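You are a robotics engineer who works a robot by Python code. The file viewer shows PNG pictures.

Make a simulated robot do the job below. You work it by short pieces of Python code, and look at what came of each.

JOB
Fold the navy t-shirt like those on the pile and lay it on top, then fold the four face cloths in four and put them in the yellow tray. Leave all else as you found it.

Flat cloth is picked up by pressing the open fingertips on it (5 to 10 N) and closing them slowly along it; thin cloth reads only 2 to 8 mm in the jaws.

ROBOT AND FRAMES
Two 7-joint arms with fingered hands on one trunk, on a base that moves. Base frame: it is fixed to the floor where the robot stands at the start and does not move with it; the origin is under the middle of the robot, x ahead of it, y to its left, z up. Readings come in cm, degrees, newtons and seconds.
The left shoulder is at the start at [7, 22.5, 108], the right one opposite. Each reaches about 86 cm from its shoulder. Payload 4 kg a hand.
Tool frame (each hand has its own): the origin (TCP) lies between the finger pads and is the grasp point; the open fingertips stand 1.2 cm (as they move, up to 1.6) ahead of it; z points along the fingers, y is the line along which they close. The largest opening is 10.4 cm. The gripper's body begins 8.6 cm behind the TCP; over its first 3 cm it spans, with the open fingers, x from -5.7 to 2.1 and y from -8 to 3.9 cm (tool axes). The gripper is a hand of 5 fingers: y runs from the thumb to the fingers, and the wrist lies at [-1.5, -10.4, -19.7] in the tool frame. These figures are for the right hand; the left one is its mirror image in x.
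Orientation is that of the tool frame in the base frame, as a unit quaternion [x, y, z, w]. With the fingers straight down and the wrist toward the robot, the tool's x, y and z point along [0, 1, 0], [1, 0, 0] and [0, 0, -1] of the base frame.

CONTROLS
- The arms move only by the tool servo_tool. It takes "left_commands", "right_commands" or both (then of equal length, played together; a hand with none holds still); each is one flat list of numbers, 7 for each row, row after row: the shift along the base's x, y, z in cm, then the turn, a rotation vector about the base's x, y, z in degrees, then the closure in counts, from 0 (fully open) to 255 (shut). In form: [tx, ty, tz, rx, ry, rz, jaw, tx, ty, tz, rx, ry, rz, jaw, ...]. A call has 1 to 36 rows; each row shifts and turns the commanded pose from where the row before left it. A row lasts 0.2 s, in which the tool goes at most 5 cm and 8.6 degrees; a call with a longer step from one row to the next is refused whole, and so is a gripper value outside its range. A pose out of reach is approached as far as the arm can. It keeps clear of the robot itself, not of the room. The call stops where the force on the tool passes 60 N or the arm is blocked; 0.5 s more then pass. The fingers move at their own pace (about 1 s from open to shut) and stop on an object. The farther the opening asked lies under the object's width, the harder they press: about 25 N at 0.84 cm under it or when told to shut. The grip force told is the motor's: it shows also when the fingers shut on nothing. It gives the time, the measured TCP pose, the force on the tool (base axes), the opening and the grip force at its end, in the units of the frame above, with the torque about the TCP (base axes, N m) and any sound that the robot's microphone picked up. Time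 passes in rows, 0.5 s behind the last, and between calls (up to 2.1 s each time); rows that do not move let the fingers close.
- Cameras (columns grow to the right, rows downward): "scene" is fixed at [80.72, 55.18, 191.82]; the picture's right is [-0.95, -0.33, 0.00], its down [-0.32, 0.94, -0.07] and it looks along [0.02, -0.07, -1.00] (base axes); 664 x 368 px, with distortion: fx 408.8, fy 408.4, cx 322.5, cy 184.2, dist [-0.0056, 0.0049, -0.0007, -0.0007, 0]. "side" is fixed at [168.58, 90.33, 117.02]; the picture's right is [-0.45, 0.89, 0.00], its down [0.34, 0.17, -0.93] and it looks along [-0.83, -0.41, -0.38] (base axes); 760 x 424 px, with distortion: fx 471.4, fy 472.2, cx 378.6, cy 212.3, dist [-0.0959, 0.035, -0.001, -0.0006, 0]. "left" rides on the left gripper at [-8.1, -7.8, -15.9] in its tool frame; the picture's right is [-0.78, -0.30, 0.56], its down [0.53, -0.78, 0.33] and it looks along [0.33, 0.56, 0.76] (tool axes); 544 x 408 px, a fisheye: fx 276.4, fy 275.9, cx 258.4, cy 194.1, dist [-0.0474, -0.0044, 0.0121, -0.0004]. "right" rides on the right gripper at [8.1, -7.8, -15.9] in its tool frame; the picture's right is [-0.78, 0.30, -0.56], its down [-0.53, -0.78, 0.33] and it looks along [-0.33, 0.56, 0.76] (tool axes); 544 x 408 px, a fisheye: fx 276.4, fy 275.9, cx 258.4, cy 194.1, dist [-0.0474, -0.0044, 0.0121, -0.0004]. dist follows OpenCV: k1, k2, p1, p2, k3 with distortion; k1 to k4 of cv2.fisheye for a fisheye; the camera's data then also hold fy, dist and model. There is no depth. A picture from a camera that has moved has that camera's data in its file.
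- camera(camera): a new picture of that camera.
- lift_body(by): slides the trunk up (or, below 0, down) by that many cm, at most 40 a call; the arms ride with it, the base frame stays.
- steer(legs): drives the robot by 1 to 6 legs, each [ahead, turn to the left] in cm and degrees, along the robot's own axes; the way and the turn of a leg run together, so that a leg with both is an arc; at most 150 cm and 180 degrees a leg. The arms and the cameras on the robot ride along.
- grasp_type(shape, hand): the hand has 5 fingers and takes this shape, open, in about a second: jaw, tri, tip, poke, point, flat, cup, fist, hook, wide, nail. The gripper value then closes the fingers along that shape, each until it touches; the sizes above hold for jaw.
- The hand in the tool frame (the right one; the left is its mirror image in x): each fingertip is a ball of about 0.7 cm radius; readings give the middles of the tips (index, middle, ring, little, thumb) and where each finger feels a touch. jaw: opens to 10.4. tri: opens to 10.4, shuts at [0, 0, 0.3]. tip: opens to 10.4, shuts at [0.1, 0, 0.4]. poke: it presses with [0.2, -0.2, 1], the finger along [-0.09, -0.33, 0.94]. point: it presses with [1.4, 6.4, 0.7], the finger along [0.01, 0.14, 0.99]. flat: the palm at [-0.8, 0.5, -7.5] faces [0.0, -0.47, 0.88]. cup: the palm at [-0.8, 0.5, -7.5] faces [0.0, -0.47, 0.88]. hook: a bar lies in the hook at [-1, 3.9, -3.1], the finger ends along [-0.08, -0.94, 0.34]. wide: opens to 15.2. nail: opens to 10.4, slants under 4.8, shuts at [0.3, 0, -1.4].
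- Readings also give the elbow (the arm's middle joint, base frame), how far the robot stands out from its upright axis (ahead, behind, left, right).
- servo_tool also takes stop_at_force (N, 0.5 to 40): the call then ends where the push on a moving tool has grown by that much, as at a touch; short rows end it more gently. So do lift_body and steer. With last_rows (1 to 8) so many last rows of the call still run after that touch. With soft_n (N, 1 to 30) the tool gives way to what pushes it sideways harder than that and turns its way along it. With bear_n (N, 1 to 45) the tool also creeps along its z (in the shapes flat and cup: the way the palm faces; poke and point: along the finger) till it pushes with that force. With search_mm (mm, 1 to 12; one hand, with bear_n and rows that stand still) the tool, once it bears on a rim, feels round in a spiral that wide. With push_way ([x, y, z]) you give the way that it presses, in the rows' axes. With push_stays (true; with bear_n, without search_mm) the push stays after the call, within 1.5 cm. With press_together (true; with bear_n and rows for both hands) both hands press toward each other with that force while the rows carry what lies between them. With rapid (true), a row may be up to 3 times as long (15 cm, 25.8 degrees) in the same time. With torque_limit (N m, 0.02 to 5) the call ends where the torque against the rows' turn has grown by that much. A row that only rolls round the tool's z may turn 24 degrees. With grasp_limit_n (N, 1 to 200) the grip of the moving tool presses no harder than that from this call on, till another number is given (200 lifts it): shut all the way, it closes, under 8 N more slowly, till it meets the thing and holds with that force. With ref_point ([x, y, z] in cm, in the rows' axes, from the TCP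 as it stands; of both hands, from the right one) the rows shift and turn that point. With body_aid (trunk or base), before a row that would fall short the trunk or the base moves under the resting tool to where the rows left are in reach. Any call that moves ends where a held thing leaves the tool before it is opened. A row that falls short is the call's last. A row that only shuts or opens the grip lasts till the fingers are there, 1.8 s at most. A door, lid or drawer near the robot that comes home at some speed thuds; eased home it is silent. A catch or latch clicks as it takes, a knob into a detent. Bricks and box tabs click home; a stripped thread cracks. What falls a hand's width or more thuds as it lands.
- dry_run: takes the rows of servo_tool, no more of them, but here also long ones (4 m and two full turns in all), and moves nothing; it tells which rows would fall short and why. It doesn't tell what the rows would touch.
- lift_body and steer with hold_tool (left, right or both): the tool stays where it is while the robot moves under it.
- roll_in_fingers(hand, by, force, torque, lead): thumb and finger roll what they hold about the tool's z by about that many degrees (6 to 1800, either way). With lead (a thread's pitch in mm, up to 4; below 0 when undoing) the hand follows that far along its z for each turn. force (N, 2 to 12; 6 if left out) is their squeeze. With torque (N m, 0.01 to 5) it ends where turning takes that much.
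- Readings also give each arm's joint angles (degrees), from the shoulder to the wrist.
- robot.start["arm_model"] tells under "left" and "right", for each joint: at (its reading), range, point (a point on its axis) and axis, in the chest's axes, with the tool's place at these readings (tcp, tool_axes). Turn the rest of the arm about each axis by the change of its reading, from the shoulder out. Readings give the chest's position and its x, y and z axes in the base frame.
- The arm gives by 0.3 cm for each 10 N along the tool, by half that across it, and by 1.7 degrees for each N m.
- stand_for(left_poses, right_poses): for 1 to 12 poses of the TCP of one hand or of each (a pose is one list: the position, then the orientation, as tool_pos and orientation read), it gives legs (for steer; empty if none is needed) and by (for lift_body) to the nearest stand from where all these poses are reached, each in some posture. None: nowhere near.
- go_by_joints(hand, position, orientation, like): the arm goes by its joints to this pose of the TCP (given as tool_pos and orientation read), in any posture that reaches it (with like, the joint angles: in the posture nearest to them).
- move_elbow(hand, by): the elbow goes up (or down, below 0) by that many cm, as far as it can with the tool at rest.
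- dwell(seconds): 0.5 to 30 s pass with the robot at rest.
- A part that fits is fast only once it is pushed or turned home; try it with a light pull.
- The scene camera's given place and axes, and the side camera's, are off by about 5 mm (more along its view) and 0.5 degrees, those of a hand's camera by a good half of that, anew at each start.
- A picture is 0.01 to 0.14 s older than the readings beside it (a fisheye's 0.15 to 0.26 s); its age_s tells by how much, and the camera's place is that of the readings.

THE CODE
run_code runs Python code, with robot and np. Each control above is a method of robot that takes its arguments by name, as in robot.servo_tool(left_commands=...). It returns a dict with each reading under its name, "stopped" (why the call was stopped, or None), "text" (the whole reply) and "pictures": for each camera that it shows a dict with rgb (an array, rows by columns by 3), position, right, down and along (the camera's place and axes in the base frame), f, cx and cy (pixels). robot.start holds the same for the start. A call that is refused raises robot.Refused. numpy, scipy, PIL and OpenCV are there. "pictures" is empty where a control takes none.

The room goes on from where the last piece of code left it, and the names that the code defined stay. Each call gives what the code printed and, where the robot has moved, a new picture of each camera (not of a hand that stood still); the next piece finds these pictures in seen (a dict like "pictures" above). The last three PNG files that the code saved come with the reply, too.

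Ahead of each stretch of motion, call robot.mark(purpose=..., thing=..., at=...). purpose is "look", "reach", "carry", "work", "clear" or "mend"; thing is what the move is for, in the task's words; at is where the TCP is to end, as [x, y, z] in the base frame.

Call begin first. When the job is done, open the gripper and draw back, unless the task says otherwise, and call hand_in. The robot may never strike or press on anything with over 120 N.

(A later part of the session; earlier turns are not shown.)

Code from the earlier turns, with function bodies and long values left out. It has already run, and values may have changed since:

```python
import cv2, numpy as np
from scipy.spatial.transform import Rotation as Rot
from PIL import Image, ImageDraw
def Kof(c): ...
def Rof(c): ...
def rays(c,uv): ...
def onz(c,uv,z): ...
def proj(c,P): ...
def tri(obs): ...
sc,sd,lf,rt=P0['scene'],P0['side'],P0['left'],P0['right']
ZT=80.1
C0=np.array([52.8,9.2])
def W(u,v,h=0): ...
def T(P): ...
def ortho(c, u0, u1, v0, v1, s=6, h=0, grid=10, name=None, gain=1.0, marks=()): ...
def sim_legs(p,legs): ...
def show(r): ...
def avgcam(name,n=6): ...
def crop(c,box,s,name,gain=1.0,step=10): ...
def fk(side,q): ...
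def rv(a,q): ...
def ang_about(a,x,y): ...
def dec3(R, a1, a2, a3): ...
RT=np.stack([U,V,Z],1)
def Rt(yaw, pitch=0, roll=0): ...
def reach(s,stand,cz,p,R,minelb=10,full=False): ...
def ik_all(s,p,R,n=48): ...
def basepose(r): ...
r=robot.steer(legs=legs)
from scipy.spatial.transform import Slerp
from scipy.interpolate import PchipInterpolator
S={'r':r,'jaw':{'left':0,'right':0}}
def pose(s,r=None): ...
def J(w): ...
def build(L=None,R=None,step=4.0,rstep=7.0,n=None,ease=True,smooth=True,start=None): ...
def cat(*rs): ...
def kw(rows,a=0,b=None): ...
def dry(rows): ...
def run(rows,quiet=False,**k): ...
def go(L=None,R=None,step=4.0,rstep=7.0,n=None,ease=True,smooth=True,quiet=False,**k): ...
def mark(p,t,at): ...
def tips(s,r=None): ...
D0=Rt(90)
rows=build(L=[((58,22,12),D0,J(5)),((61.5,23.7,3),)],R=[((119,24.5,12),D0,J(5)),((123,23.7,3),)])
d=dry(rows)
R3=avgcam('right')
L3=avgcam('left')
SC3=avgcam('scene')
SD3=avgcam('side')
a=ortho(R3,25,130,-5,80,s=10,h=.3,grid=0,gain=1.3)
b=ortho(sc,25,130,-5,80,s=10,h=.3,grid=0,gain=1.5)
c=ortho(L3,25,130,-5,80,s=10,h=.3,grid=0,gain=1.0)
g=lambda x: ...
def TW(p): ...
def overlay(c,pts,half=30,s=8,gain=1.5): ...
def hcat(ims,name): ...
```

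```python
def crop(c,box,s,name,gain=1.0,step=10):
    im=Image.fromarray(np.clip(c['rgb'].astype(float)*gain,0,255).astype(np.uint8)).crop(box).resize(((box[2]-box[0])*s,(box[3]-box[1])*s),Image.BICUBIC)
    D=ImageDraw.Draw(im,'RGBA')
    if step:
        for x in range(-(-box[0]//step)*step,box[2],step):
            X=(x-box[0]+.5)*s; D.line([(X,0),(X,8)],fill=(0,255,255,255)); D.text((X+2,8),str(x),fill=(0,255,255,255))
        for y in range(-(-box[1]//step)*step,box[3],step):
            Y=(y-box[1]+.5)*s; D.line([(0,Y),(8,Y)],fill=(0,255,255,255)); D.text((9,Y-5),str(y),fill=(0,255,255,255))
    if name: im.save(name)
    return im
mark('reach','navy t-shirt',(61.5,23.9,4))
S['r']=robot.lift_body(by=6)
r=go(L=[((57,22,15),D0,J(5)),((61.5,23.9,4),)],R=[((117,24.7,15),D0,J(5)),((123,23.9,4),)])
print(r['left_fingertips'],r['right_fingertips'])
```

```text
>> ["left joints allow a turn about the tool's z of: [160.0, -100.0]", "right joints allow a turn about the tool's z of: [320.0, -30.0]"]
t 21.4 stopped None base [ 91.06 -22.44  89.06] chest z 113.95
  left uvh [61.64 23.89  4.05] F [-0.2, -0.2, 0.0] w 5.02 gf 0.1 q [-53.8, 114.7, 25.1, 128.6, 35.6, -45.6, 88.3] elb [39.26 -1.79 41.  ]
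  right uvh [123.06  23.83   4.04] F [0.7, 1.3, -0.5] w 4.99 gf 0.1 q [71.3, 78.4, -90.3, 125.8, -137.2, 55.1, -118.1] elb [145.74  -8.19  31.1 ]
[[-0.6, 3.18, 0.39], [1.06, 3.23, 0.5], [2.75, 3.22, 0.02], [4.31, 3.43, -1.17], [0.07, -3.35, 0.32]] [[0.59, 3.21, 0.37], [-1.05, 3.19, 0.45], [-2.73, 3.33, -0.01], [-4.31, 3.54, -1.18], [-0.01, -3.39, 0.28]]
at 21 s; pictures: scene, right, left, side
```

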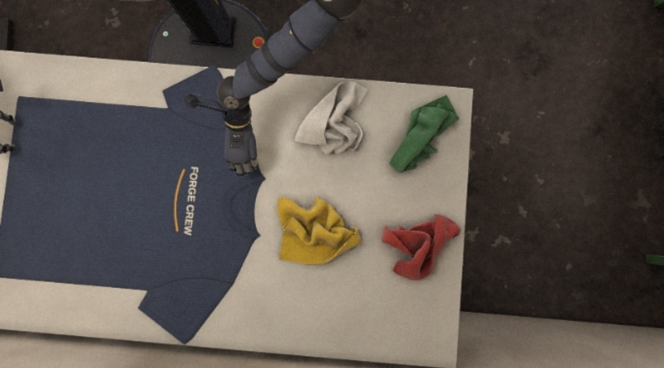

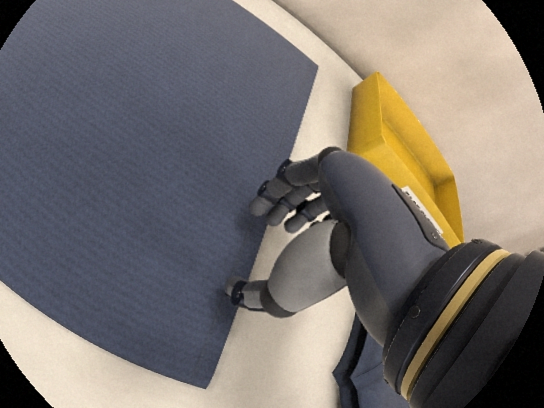

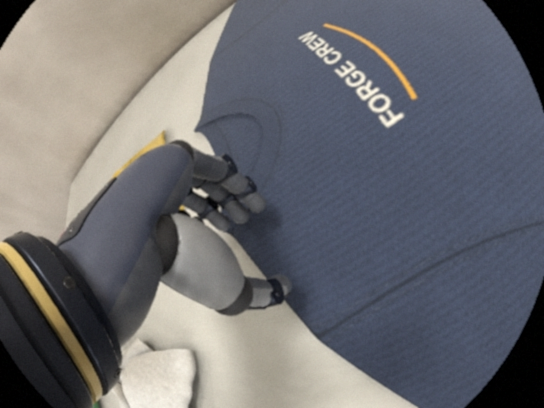

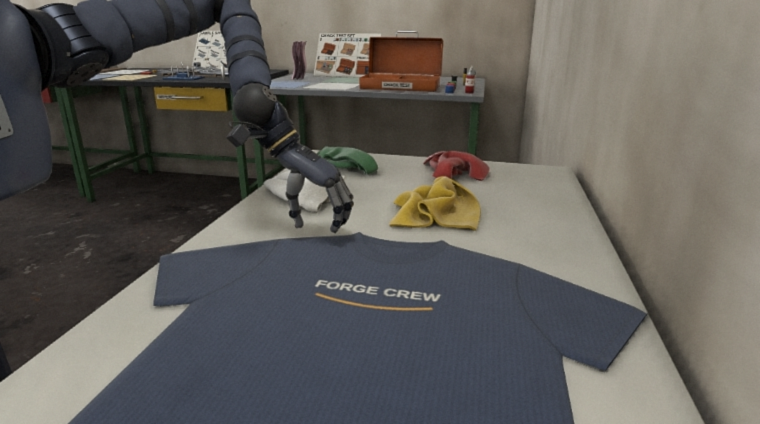

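```python
R4=avgcam('right'); L4=avgcam('left')
a=ortho(L4,48,82,4,50,s=16,h=.2,grid=5,gain=1.2,marks=tips('left')[:,:2]); b=ortho(R4,104,138,4,50,s=16,h=.2,grid=5,gain=1.3,marks=tips('right')[:,:2])
hcat([a,b],'a.png')
print(T(onz(R4,[(206.5,388.5),(318.5,66)],ZT+.2)), T(onz(L4,[(194.5,130.5),(316,336)],ZT+.2)))
```

```text
[[125.24  12.51   0.2 ]
 [125.41  60.9    0.2 ]] [[55.39 45.78  0.2 ]
 [61.25 16.66  0.2 ]]
at 21 s; pictures: a.png
```

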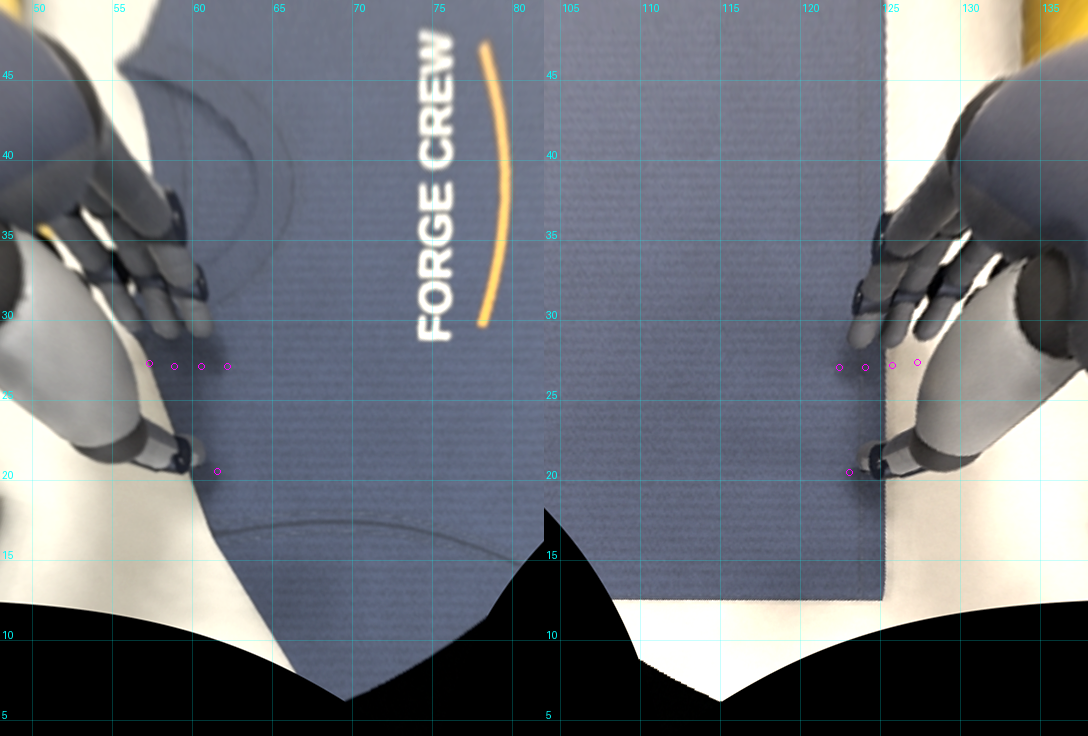

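```python
def still(sides,n,j0=None,j1=None):
    out={}
    for s in sides:
        a=S['jaw'][s] if j0 is None else j0; b=a if j1 is None else j1
        out[s]=np.c_[np.zeros((n,6)),np.round(np.linspace(a,b,n+1)[1:])]
    return out
B=['left','right']
mark('reach','navy t-shirt',(62,23.9,1.2))
r=go(L=[((62,23.9,1.8),D0)],R=[((122.6,23.9,1.8),D0)],n=3,stop_at_force=6)
r=run(still(B,6),bear_n=7)
print(r['text'])
```

```text
>> ["left joints allow a turn about the tool's z of: [140.0, -80.0]", "right joints allow a turn about the tool's z of: [320.0, -30.0]"]
t 22.7 stopped None base [ 91.06 -22.42  89.06] chest z 114.0
  left uvh [61.94 23.93  1.8 ] F [-1.2, -0.1, -0.6] w 5.02 gf 0.0 q [-57.3, 118.9, 22.9, 127.1, 28.6, -43.6, 96.9] elb [40.43  0.39 41.3 ]
  right uvh [122.6   23.93   1.8 ] F [-0.9, -1.4, 1.1] w 4.99 gf 0.2 q [68.7, 76.6, -91.7, 124.4, -141.7, 53.5, -115.1] elb [145.43  -7.4   30.4 ]
  >> ["left joints allow a turn about the tool's z of: [130.0, -70.0]", "right joints allow a turn about the tool's z of: [320.0, -30.0]"]
t 24.4 stopped None base [ 91.05 -22.6   89.06] chest z 114.01
  left uvh [61.95 23.93  1.24] F [0.1, -1.5, 7.4] w 4.92 gf 0.0 q [-59.3, 119.2, 23.7, 126.4, 27.2, -43.7, 98.1] elb [40.53  0.78 40.9 ]
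  right uvh [122.56  23.91   1.21] F [-0.1, -1.3, 7.1] w 4.99 gf 0.1 q [67.9, 75.9, -91.9, 123.7, -142.7, 53.2, -114.5] elb [145.28  -7.16  30.1 ]
clock: 24.4
left_tool_pos: [106.99, 47.6, 81.34]
left_orientation: [-0.124, 0.992, 0.002, -0.002]
left_ft_force: [0.1, -1.5, 7.4]
left_mean force: [0.05, -0.8, 4.47]
left_torque: [0.05, 0.0, 0.02]
left_grip_width: 4.92
left_grip_force: 0.0
left_shape: jaw
left_fingertips: [[-0.6, 3.18, 0.39], [1.06, 3.23, 0.5], [2.75, 3.22, 0.02], [4.31, 3.43, -1.17], [0.07, -3.35, 0.32]]
left_joint angles: [-59.3, 119.2, 23.7, 126.4, 27.2, -43.7, 98.1]
left_elbow: [91.9, 19.9, 121.0]
right_tool_pos: [165.75, 62.44, 81.31]
right_orientation: [-0.125, 0.992, 0.001, 0.0]
right_ft_force: [-0.1, -1.3, 7.1]
right_mean force: [-0.2, -1.08, 3.95]
right_torque: [0.27, -0.19, -0.11]
right_grip_width: 4.99
right_grip_force: 0.1
right_shape: jaw
right_fingertips: [[0.59, 3.21, 0.37], [-1.05, 3.19, 0.45], [-2.73, 3.33, -0.01], [-4.31, 3.54, -1.18], [-0.01, -3.39, 0.28]]
right_joint angles: [67.9, 75.9, -91.9, 123.7, -142.7, 53.2, -114.5]
right_elbow: [195.4, 37.9, 110.2]
left joints allow a turn about the tool's z of: [130.0, -70.0]
right joints allow a turn about the tool's z of: [320.0, -30.0]
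trunk travel left (down, up): [-63.5, 30.5]
robot x, y, heading: [146.67, 9.54, 103.4]
stands out: [54.0, 27.0, 59.0, 61.0]
chest position: [146.61, 9.63, 114.01]
chest axes: [[-0.2294, 0.9733, 0.0014], [-0.9733, -0.2294, 0.0], [0.0003, -0.0013, 1.0]]
at 25 s; pictures: scene, right, left, side
```

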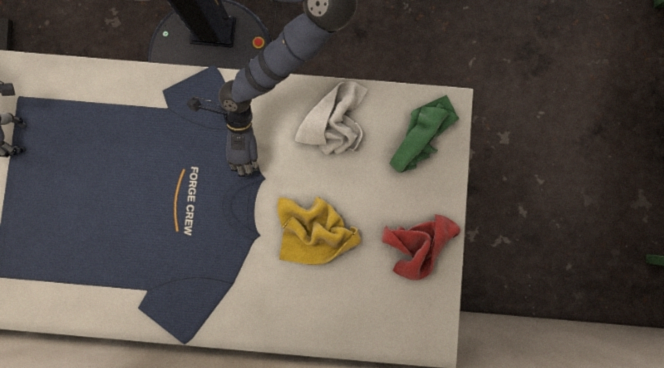

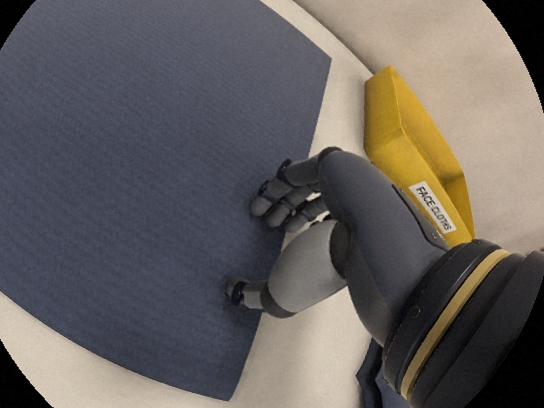

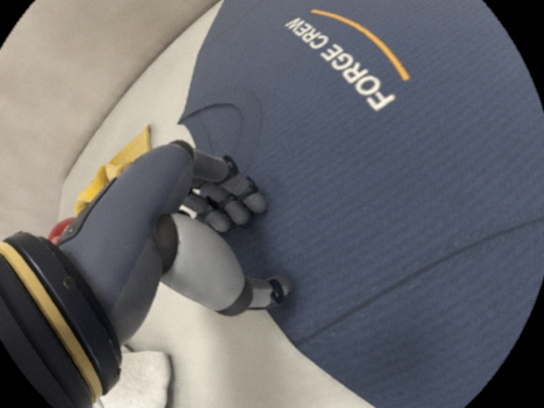

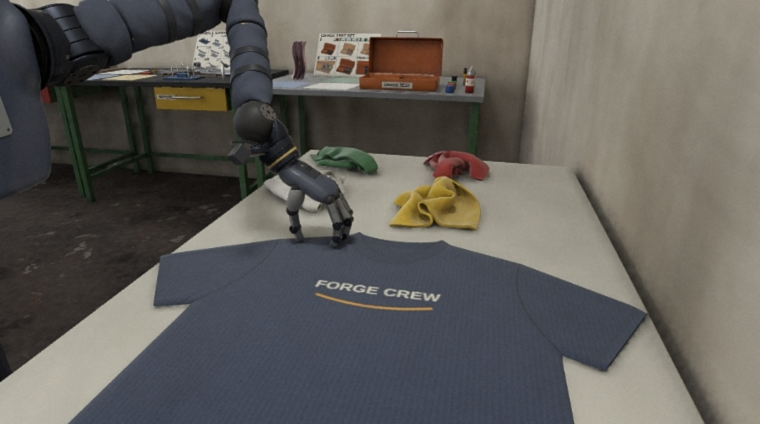

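```python
mark('reach','navy t-shirt',(62,23.9,1.2))
r=run(cat(still(B,9,None,255),still(B,2,255,255)),bear_n=7)
print(r['left_fingertips'],r['right_fingertips'])
def near(c,s,half=70,sc_=4,gain=1.5):
    uv=proj(c,TW(pose(s)[0]))[0].round().astype(int)
    return crop(c,(uv[0]-half,uv[1]-half,uv[0]+half,uv[1]+half),sc_,None,gain,step=0)
def hands(name='a.png',gain=1.5,half=80,sides=B):
    ims=[near(avgcam(s,3),s,half,4,gain) for s in sides]; hcat(ims,name)
hands()
```

```text
>> ["left joints allow a turn about the tool's z of: [130.0, -70.0]", "right joints allow a turn about the tool's z of: [320.0, -30.0]"]
t 29.4 stopped None base [ 91.06 -22.6   89.06] chest z 114.01
  left uvh [62.03 23.96  1.14] F [0.8, -0.4, 8.8] w 0.79 gf 25.3 q [-59.5, 119.1, 23.9, 126.2, 27.0, -43.3, 98.1] elb [40.53  0.78 40.8 ]
  right uvh [122.55  23.9    1.15] F [0.4, -0.5, 8.8] w 0.62 gf 24.3 q [67.6, 76.0, -91.8, 123.7, -143.2, 52.9, -114.2] elb [145.38  -7.18  30.1 ]
[[-0.53, 1.08, 0.39], [0.97, 1.1, 0.29], [2.79, 0.82, 0.09], [4.3, 0.87, -1.2], [-0.06, -0.45, 0.12]] [[0.69, 1.06, 0.34], [-1.04, 1.03, 0.37], [-2.73, 0.57, 0.13], [-4.35, 0.83, -1.22], [0.11, -0.41, 0.12]]
at 31 s; pictures: scene, right, left, side, a.png
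```

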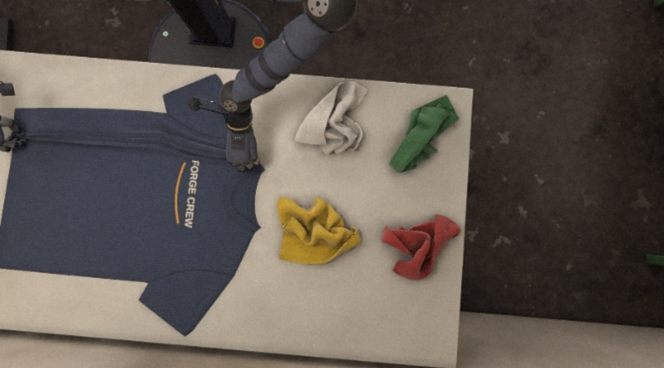

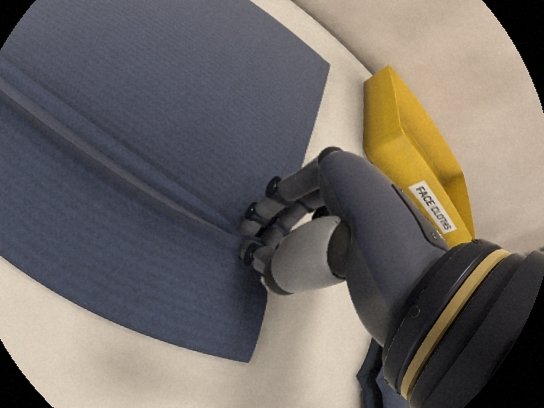

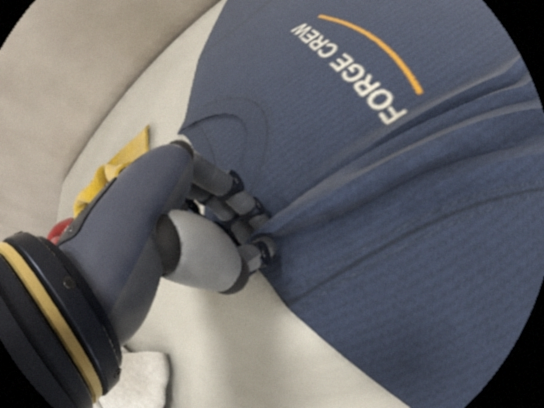

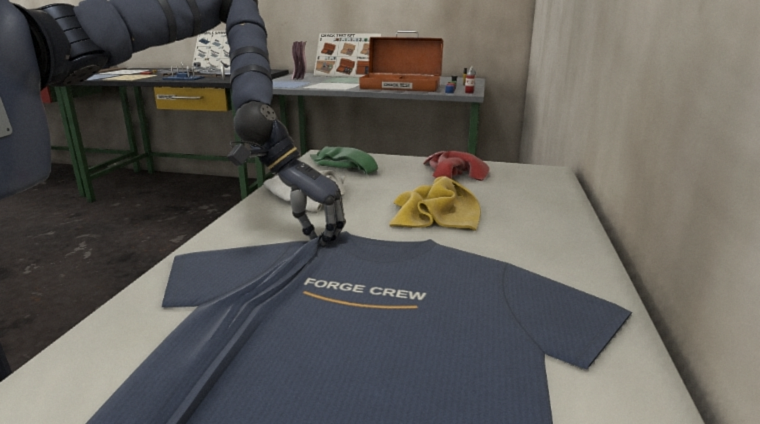

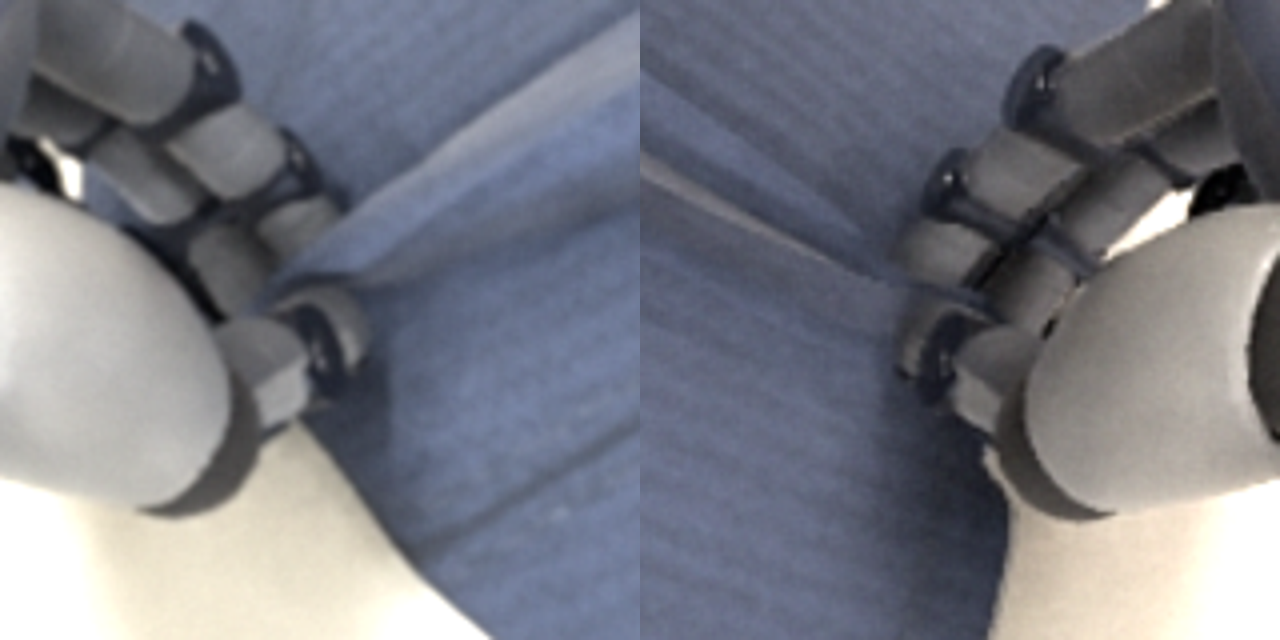

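```python
mark('work','navy t-shirt',(61.6,37,14))
r=go(L=[((61.9,25,3.5),),((61.6,37,14),Rt(90,8))],R=[((122.7,25,3.5),),((122.9,37,14),Rt(90,8))],step=2.5)
hands()
```

```text
>> ["left joints allow a turn about the tool's z of: [120.0, -90.0]", "right joints allow a turn about the tool's z of: [320.0, -20.0]"]
t 33.9 stopped None base [ 91.05 -22.43  89.06] chest z 113.94
  left uvh [61.57 36.9  13.54] F [2.6, 0.6, 1.1] w 0.65 gf 24.8 q [-43.7, 134.2, 21.6, 109.9, 53.2, -29.8, 86.2] elb [45.8   2.85 49.6 ]
  right uvh [122.86  37.04  13.54] F [-1.3, -2.8, -1.5] w 0.17 gf 24.5 q [81.2, 65.0, -82.8, 106.8, -126.2, 58.3, -129.8] elb [143.   -0.7  31.7]
at 35 s; pictures: scene, right, left, side, a.png
```

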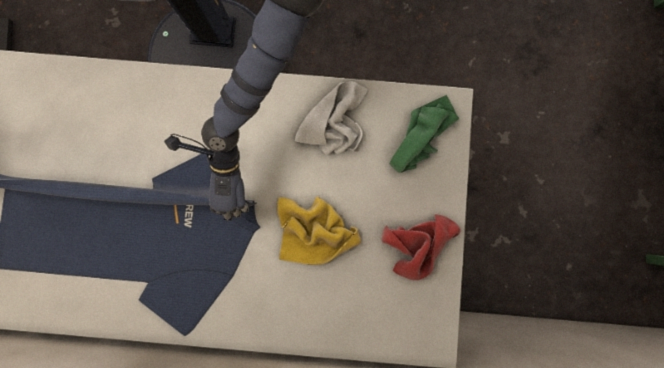

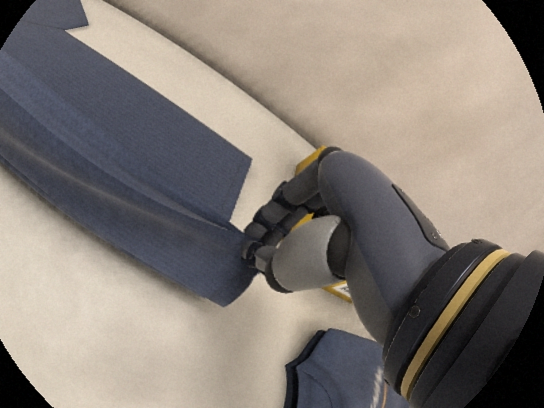

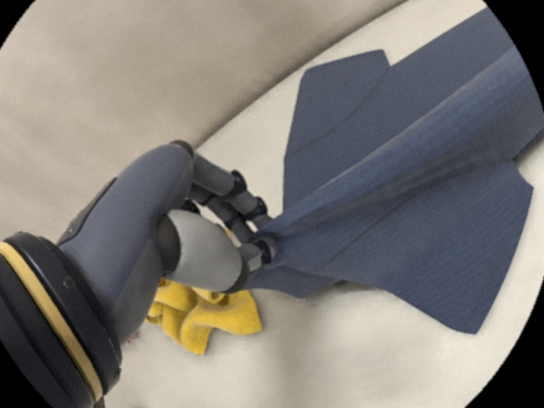

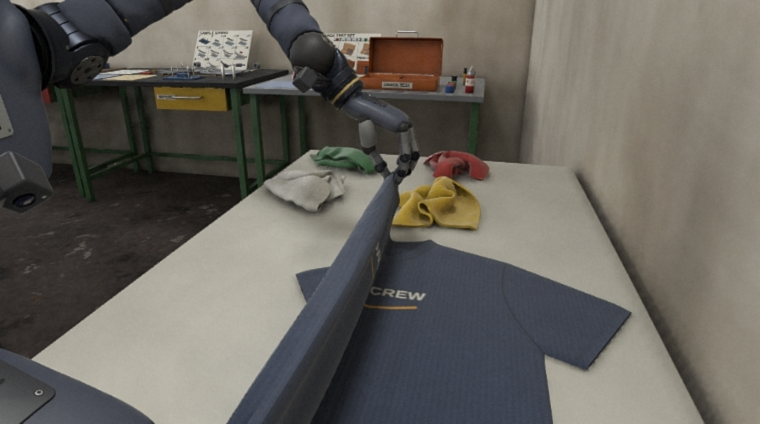

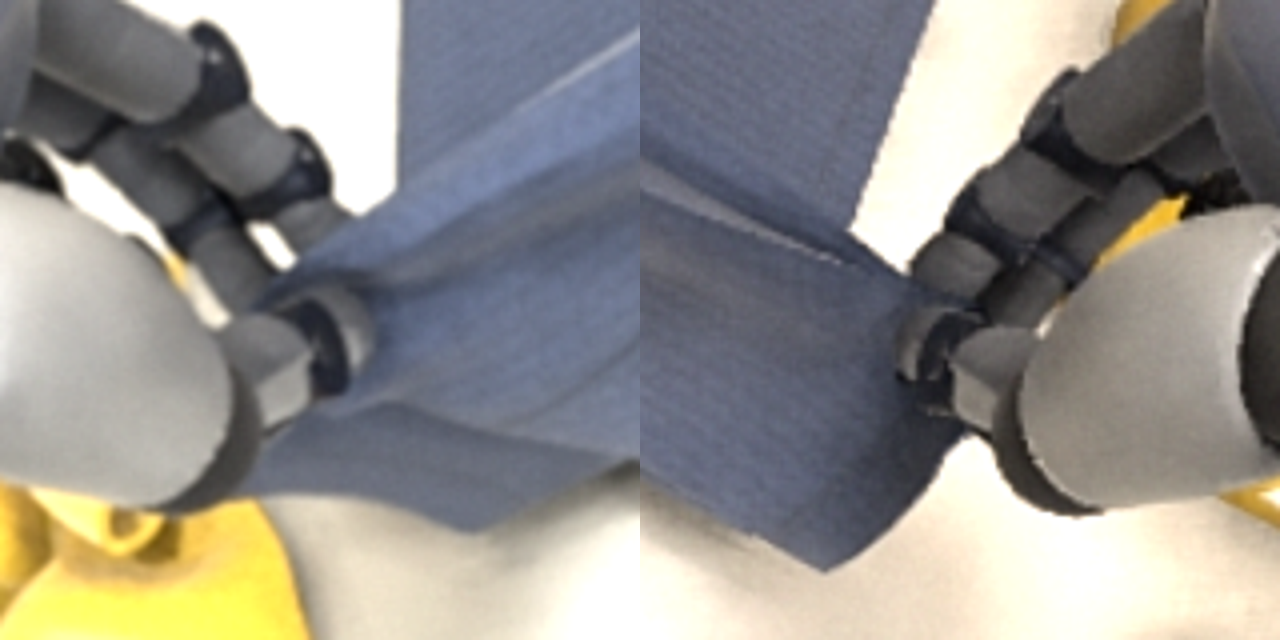

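```python
mark('work','navy t-shirt',(61.7,51.5,28))
rows=build(L=[((61.7,51.5,28),Rt(90,18))],R=[((122.8,51.5,28),Rt(90,18))],step=2.5); dry(rows)
r=run(rows)
```

```text
DRY 10 rows: every row is in reach
left fingertips at the last pose, as now bent (base frame): [[100.3, 75.6, 108.1], [98.6, 75.1, 108.1], [97.1, 74.2, 108.2], [95.8, 73.6, 109.5], [100.2, 73.9, 107.9]]
right fingertips at the last pose, as now bent (base frame): [[158.8, 90.4, 108.0], [160.2, 90.4, 108.1], [161.8, 90.2, 108.1], [163.3, 90.4, 109.4], [159.5, 88.9, 107.9]]
  >> ["left joints allow a turn about the tool's z of: [10.0, -50.0]", "right joints allow a turn about the tool's z of: [100.0, -10.0]"]
t 37.9 stopped None base [ 91.05 -22.43  89.06] chest z 114.02
  left uvh [61.64 51.52 28.02] F [0.2, 0.2, -0.9] w 0.62 gf 25.1 q [-51.3, 141.4, 41.3, 78.3, 83.8, -31.0, 49.8] elb [49.5   6.87 49.4 ]
  right uvh [122.85  51.46  27.96] F [-3.0, -0.8, -0.2] w 0.17 gf 25.3 q [93.0, 46.4, -77.5, 75.4, -119.8, 56.4, -146.6] elb [136.62   7.92  35.6 ]
at 38 s; pictures: scene, right, left, side
```

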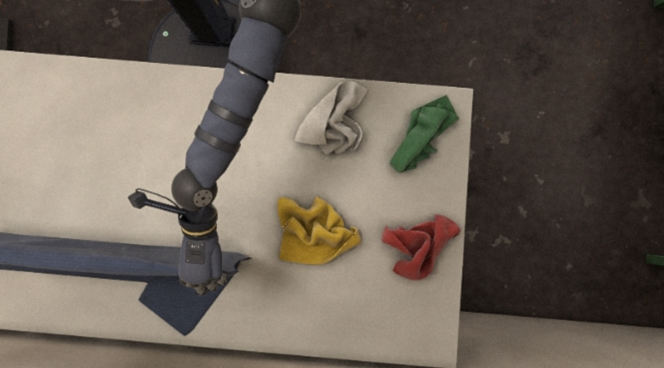

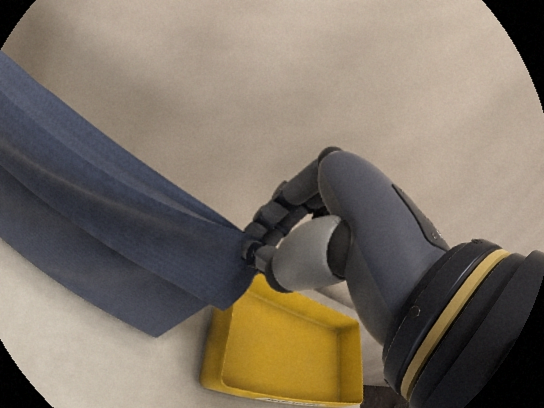

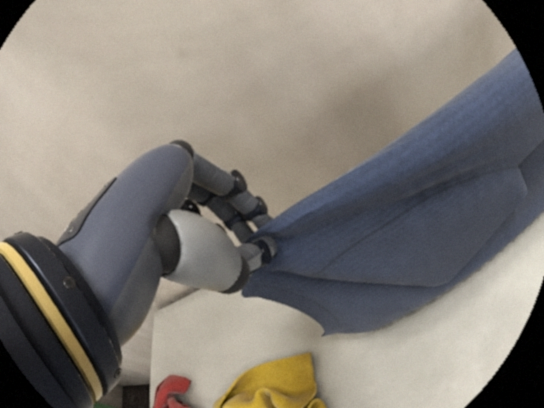

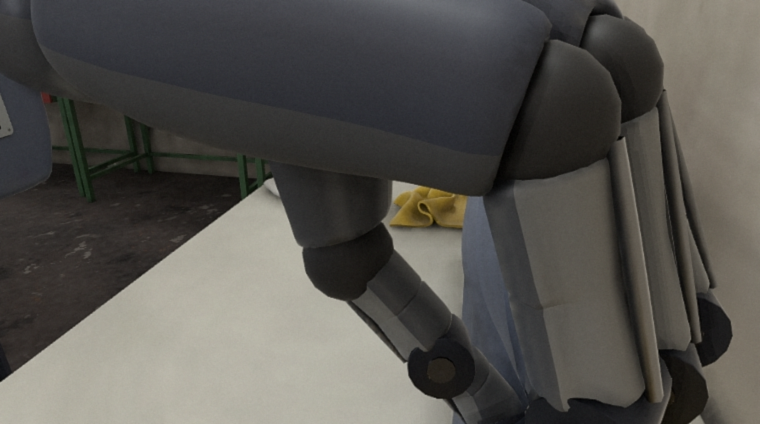

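```python
mark('work','navy t-shirt',(61.7,22.5,2.2))
rows=build(L=[((61.7,48.5,26.5),Rt(90,18)),((61.7,25,3.6),Rt(90,26)),((61.7,22.5,2.0),Rt(90,28))],R=[((122.8,48.5,26.5),Rt(90,18)),((122.8,25,3.6),Rt(90,26)),((122.8,22.5,2.0),Rt(90,28))],step=2.0); dry(rows)
r=run(rows)
hands()
```

```text
DRY 22 rows: every row is in reach
left fingertips at the last pose, as now bent (base frame): [[107.5, 47.5, 82.2], [105.8, 47.0, 82.2], [104.3, 46.1, 82.3], [103.0, 45.3, 83.5], [107.4, 45.9, 81.7]]
right fingertips at the last pose, as now bent (base frame): [[165.9, 62.3, 82.2], [167.3, 62.4, 82.2], [168.9, 62.1, 82.2], [170.5, 62.1, 83.5], [166.5, 60.9, 81.9]]
  >> ["left joints allow a turn about the tool's z of: [120.0, 0.0]", "right joints allow a turn about the tool's z of: [0.0, -40.0]"]
t 44.0 stopped None base [ 91.08 -22.42  89.06] chest z 114.04
  left uvh [61.79 22.56  1.94] F [-0.9, 0.1, -0.7] w 0.6 gf 25.4 q [-66.7, 125.0, 6.6, 134.3, -28.0, -72.4, 139.8] elb [42.09  3.69 39.7 ]
  right uvh [122.87  22.53   2.07] F [-1.2, -1.9, 0.5] w 0.17 gf 25.1 q [-23.1, 28.4, 9.5, 132.1, -164.0, 44.4, -164.0] elb [129.49 -25.55   6.6 ]
at 44 s; pictures: scene, right, left, side, a.png
```

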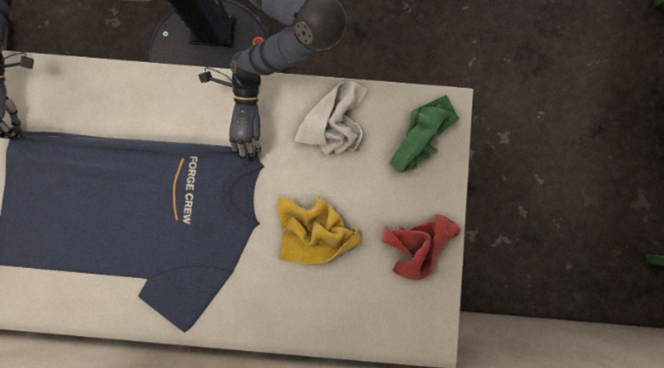

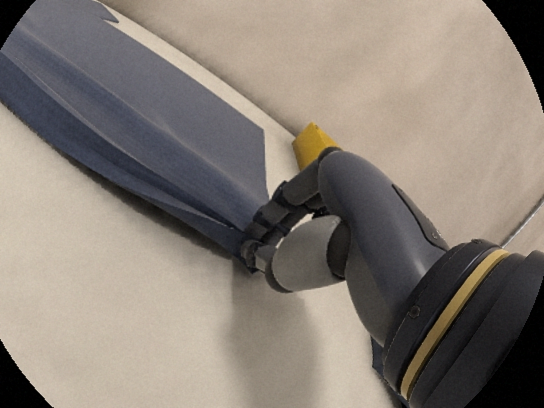

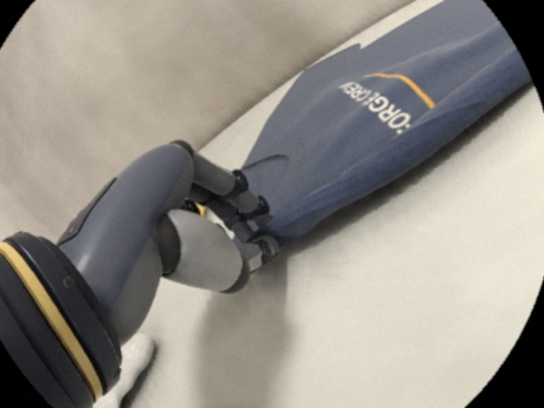

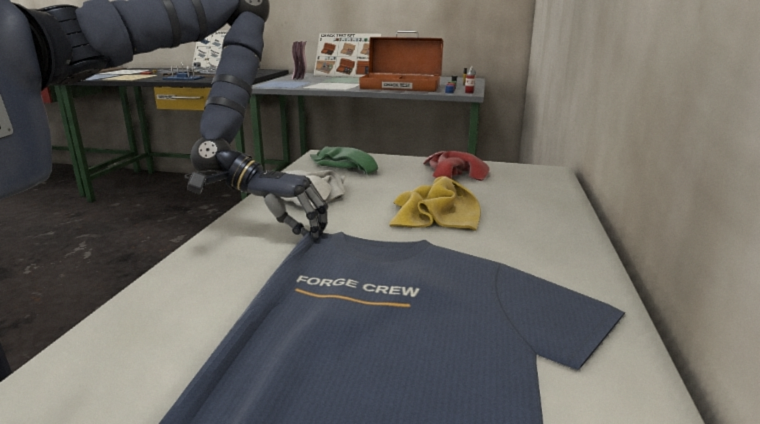

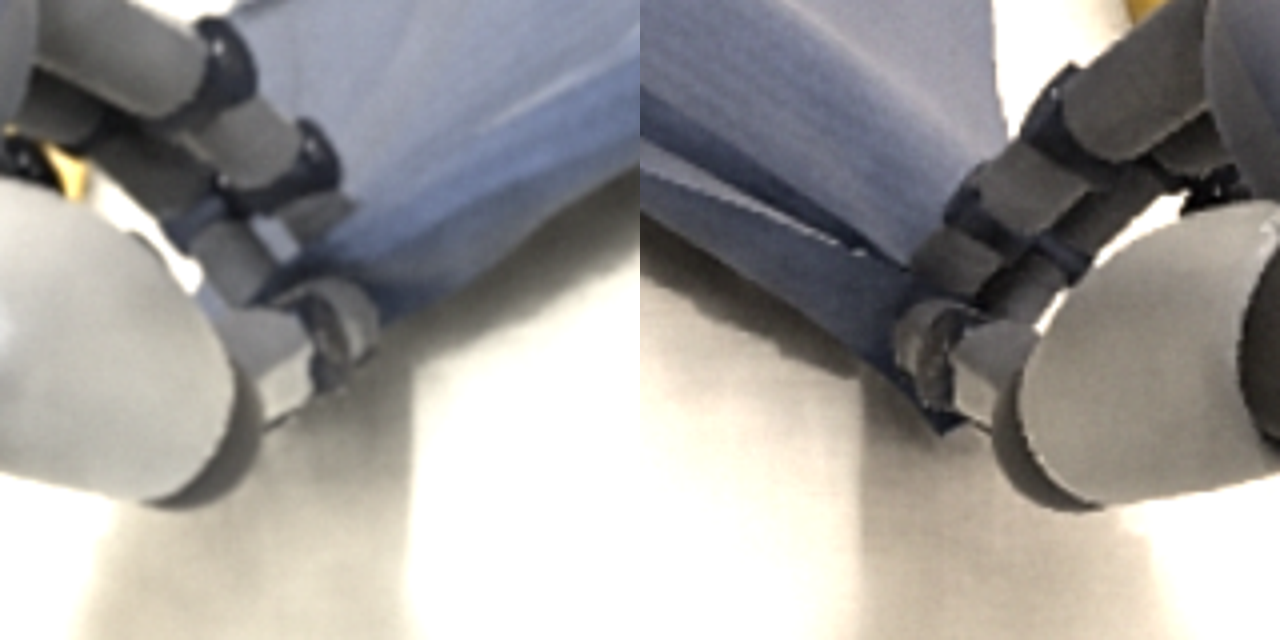

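```python
def snap(n=4):
    return {k:avgcam(k,n) for k in ['scene','side','left','right']}
C=snap()
crop(C['side'],(150,200,660,424),3,'a.png',1.9,step=0)
ortho(C['scene'],50,130,10,78,s=13,h=.5,grid=5,name='b.png',gain=2.0)
hcat([crop(C['left'],(220,0,544,280),2,None,1.5,0),crop(C['right'],(0,0,320,280),2,None,1.7,0)],'c.png')
```

```text
at 44 s; pictures: a.png, b.png, c.png
```

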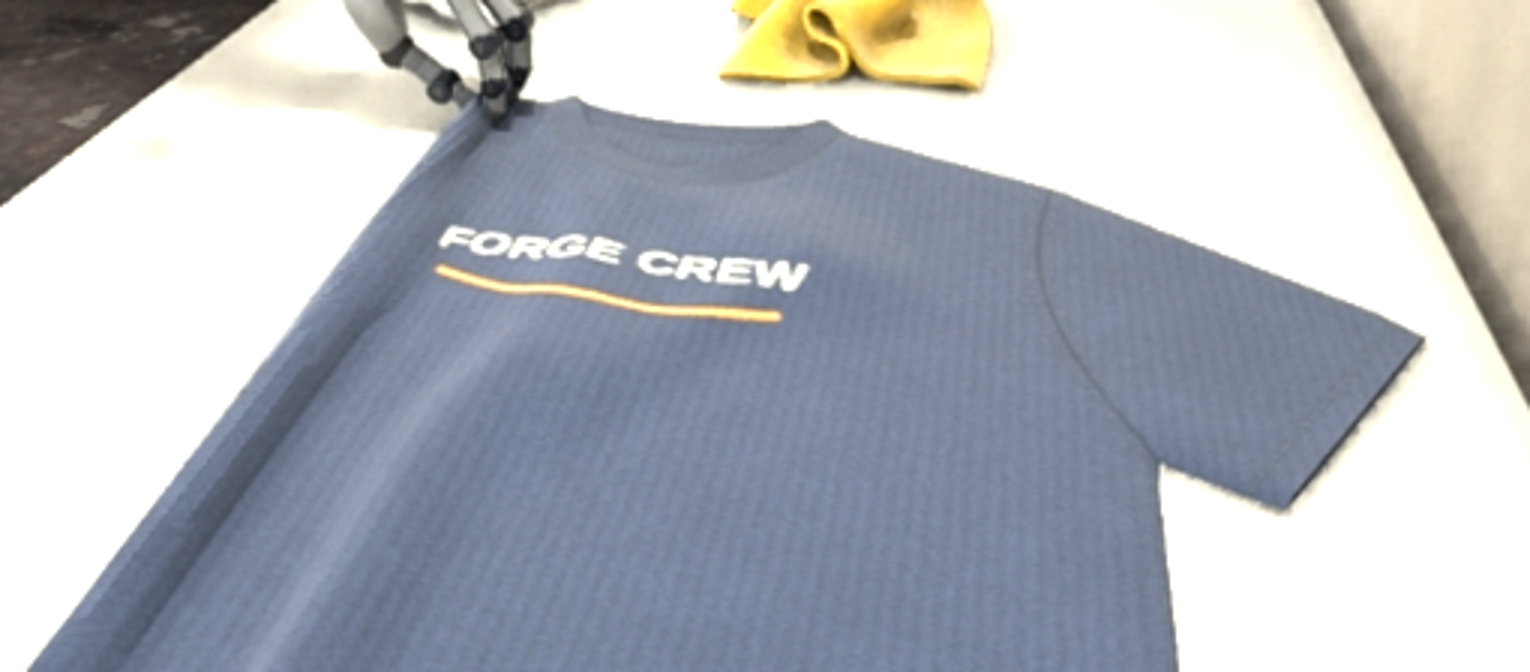

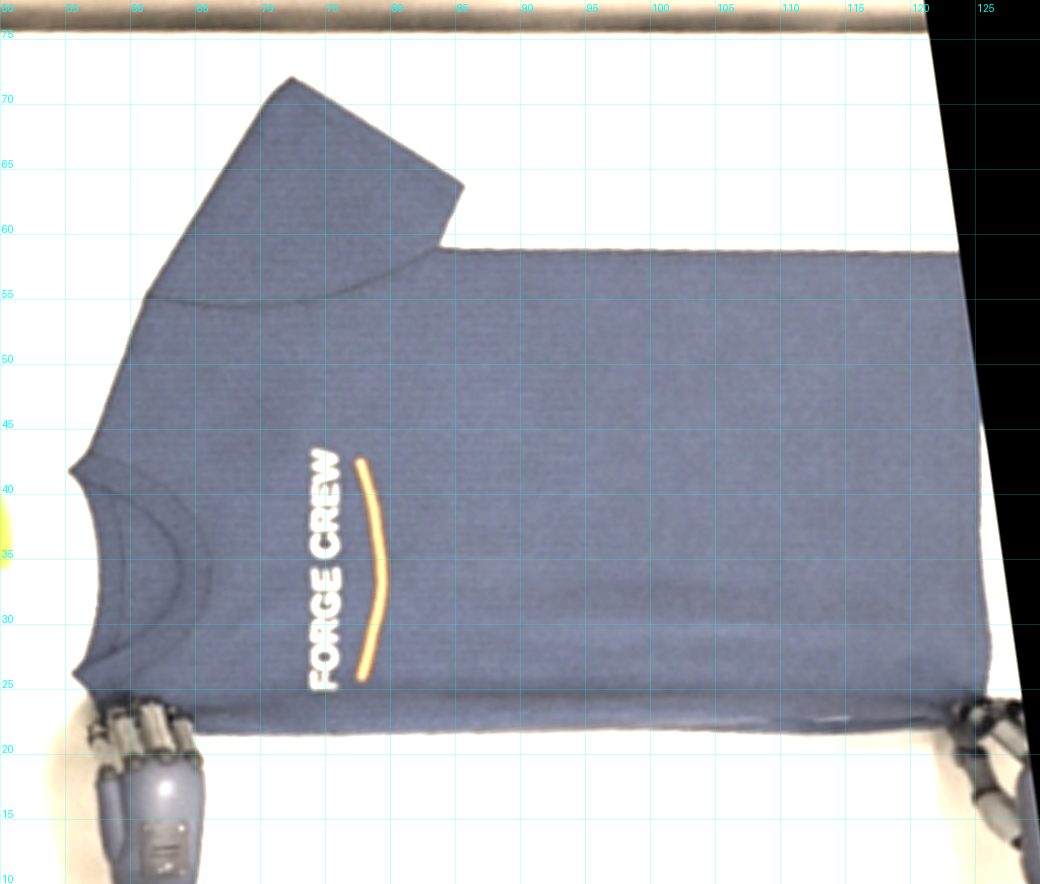

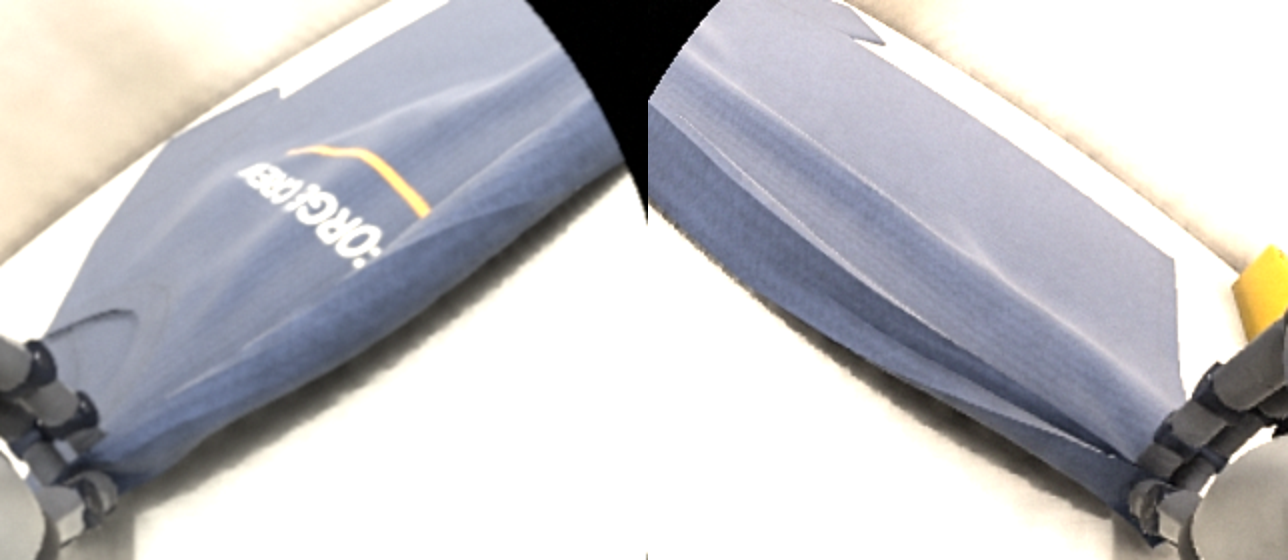

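```python
mark('clear','navy t-shirt',(61.7,28,16))
rows=cat(build(L=[((61.7,22.3,2.9),None,J(3.6))],R=[((122.8,22.3,2.9),None,J(3.6))],n=4,ease=False))
r=run(rows,quiet=True)
rows=build(L=[((61.7,22.3,7),Rt(90,22),J(4.5)),((61.8,33,16),Rt(90,8),J(5))],R=[((122.8,22.3,7),Rt(90,22),J(4.5)),((122.8,33,16),Rt(90,8),J(5))]); dry(rows)
r=run(rows)
C=snap()
ortho(C['scene'],50,130,10,78,s=13,h=.5,grid=5,name='b.png',gain=1.6)
```

```text
>> ["left joints allow a turn about the tool's z of: [120.0, -20.0]", "right joints allow a turn about the tool's z of: [0.0, -110.0]"]
DRY 7 rows: every row is in reach
left fingertips at the last pose, as now bent (base frame): [[104.6, 59.0, 96.0], [102.9, 58.5, 96.0], [101.2, 58.2, 96.5], [99.9, 57.8, 97.7], [105.2, 53.9, 95.4]]
right fingertips at the last pose, as now bent (base frame): [[162.5, 73.6, 96.1], [164.1, 74.1, 96.1], [165.8, 74.4, 96.4], [167.2, 74.8, 97.7], [164.3, 68.9, 95.5]]
  >> ["left joints allow a turn about the tool's z of: [170.0, -120.0]", "right joints allow a turn about the tool's z of: [320.0, -20.0]"]
t 47.5 stopped None base [ 91.05 -22.44  89.06] chest z 113.93
  left uvh [61.81 33.03 16.  ] F [-0.3, -0.1, 0.7] w 4.87 gf 0.1 q [-30.4, 144.7, 5.8, 119.0, 41.3, -22.4, 108.2] elb [49.99  0.66 56.2 ]
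  right uvh [122.74  33.02  16.02] F [-0.2, -0.6, -0.2] w 4.94 gf 0.1 q [35.1, 47.5, -15.6, 116.0, -138.5, 87.8, -151.7] elb [137.9   -1.68  16.4 ]
at 47 s; pictures: scene, right, left, side, b.png
```

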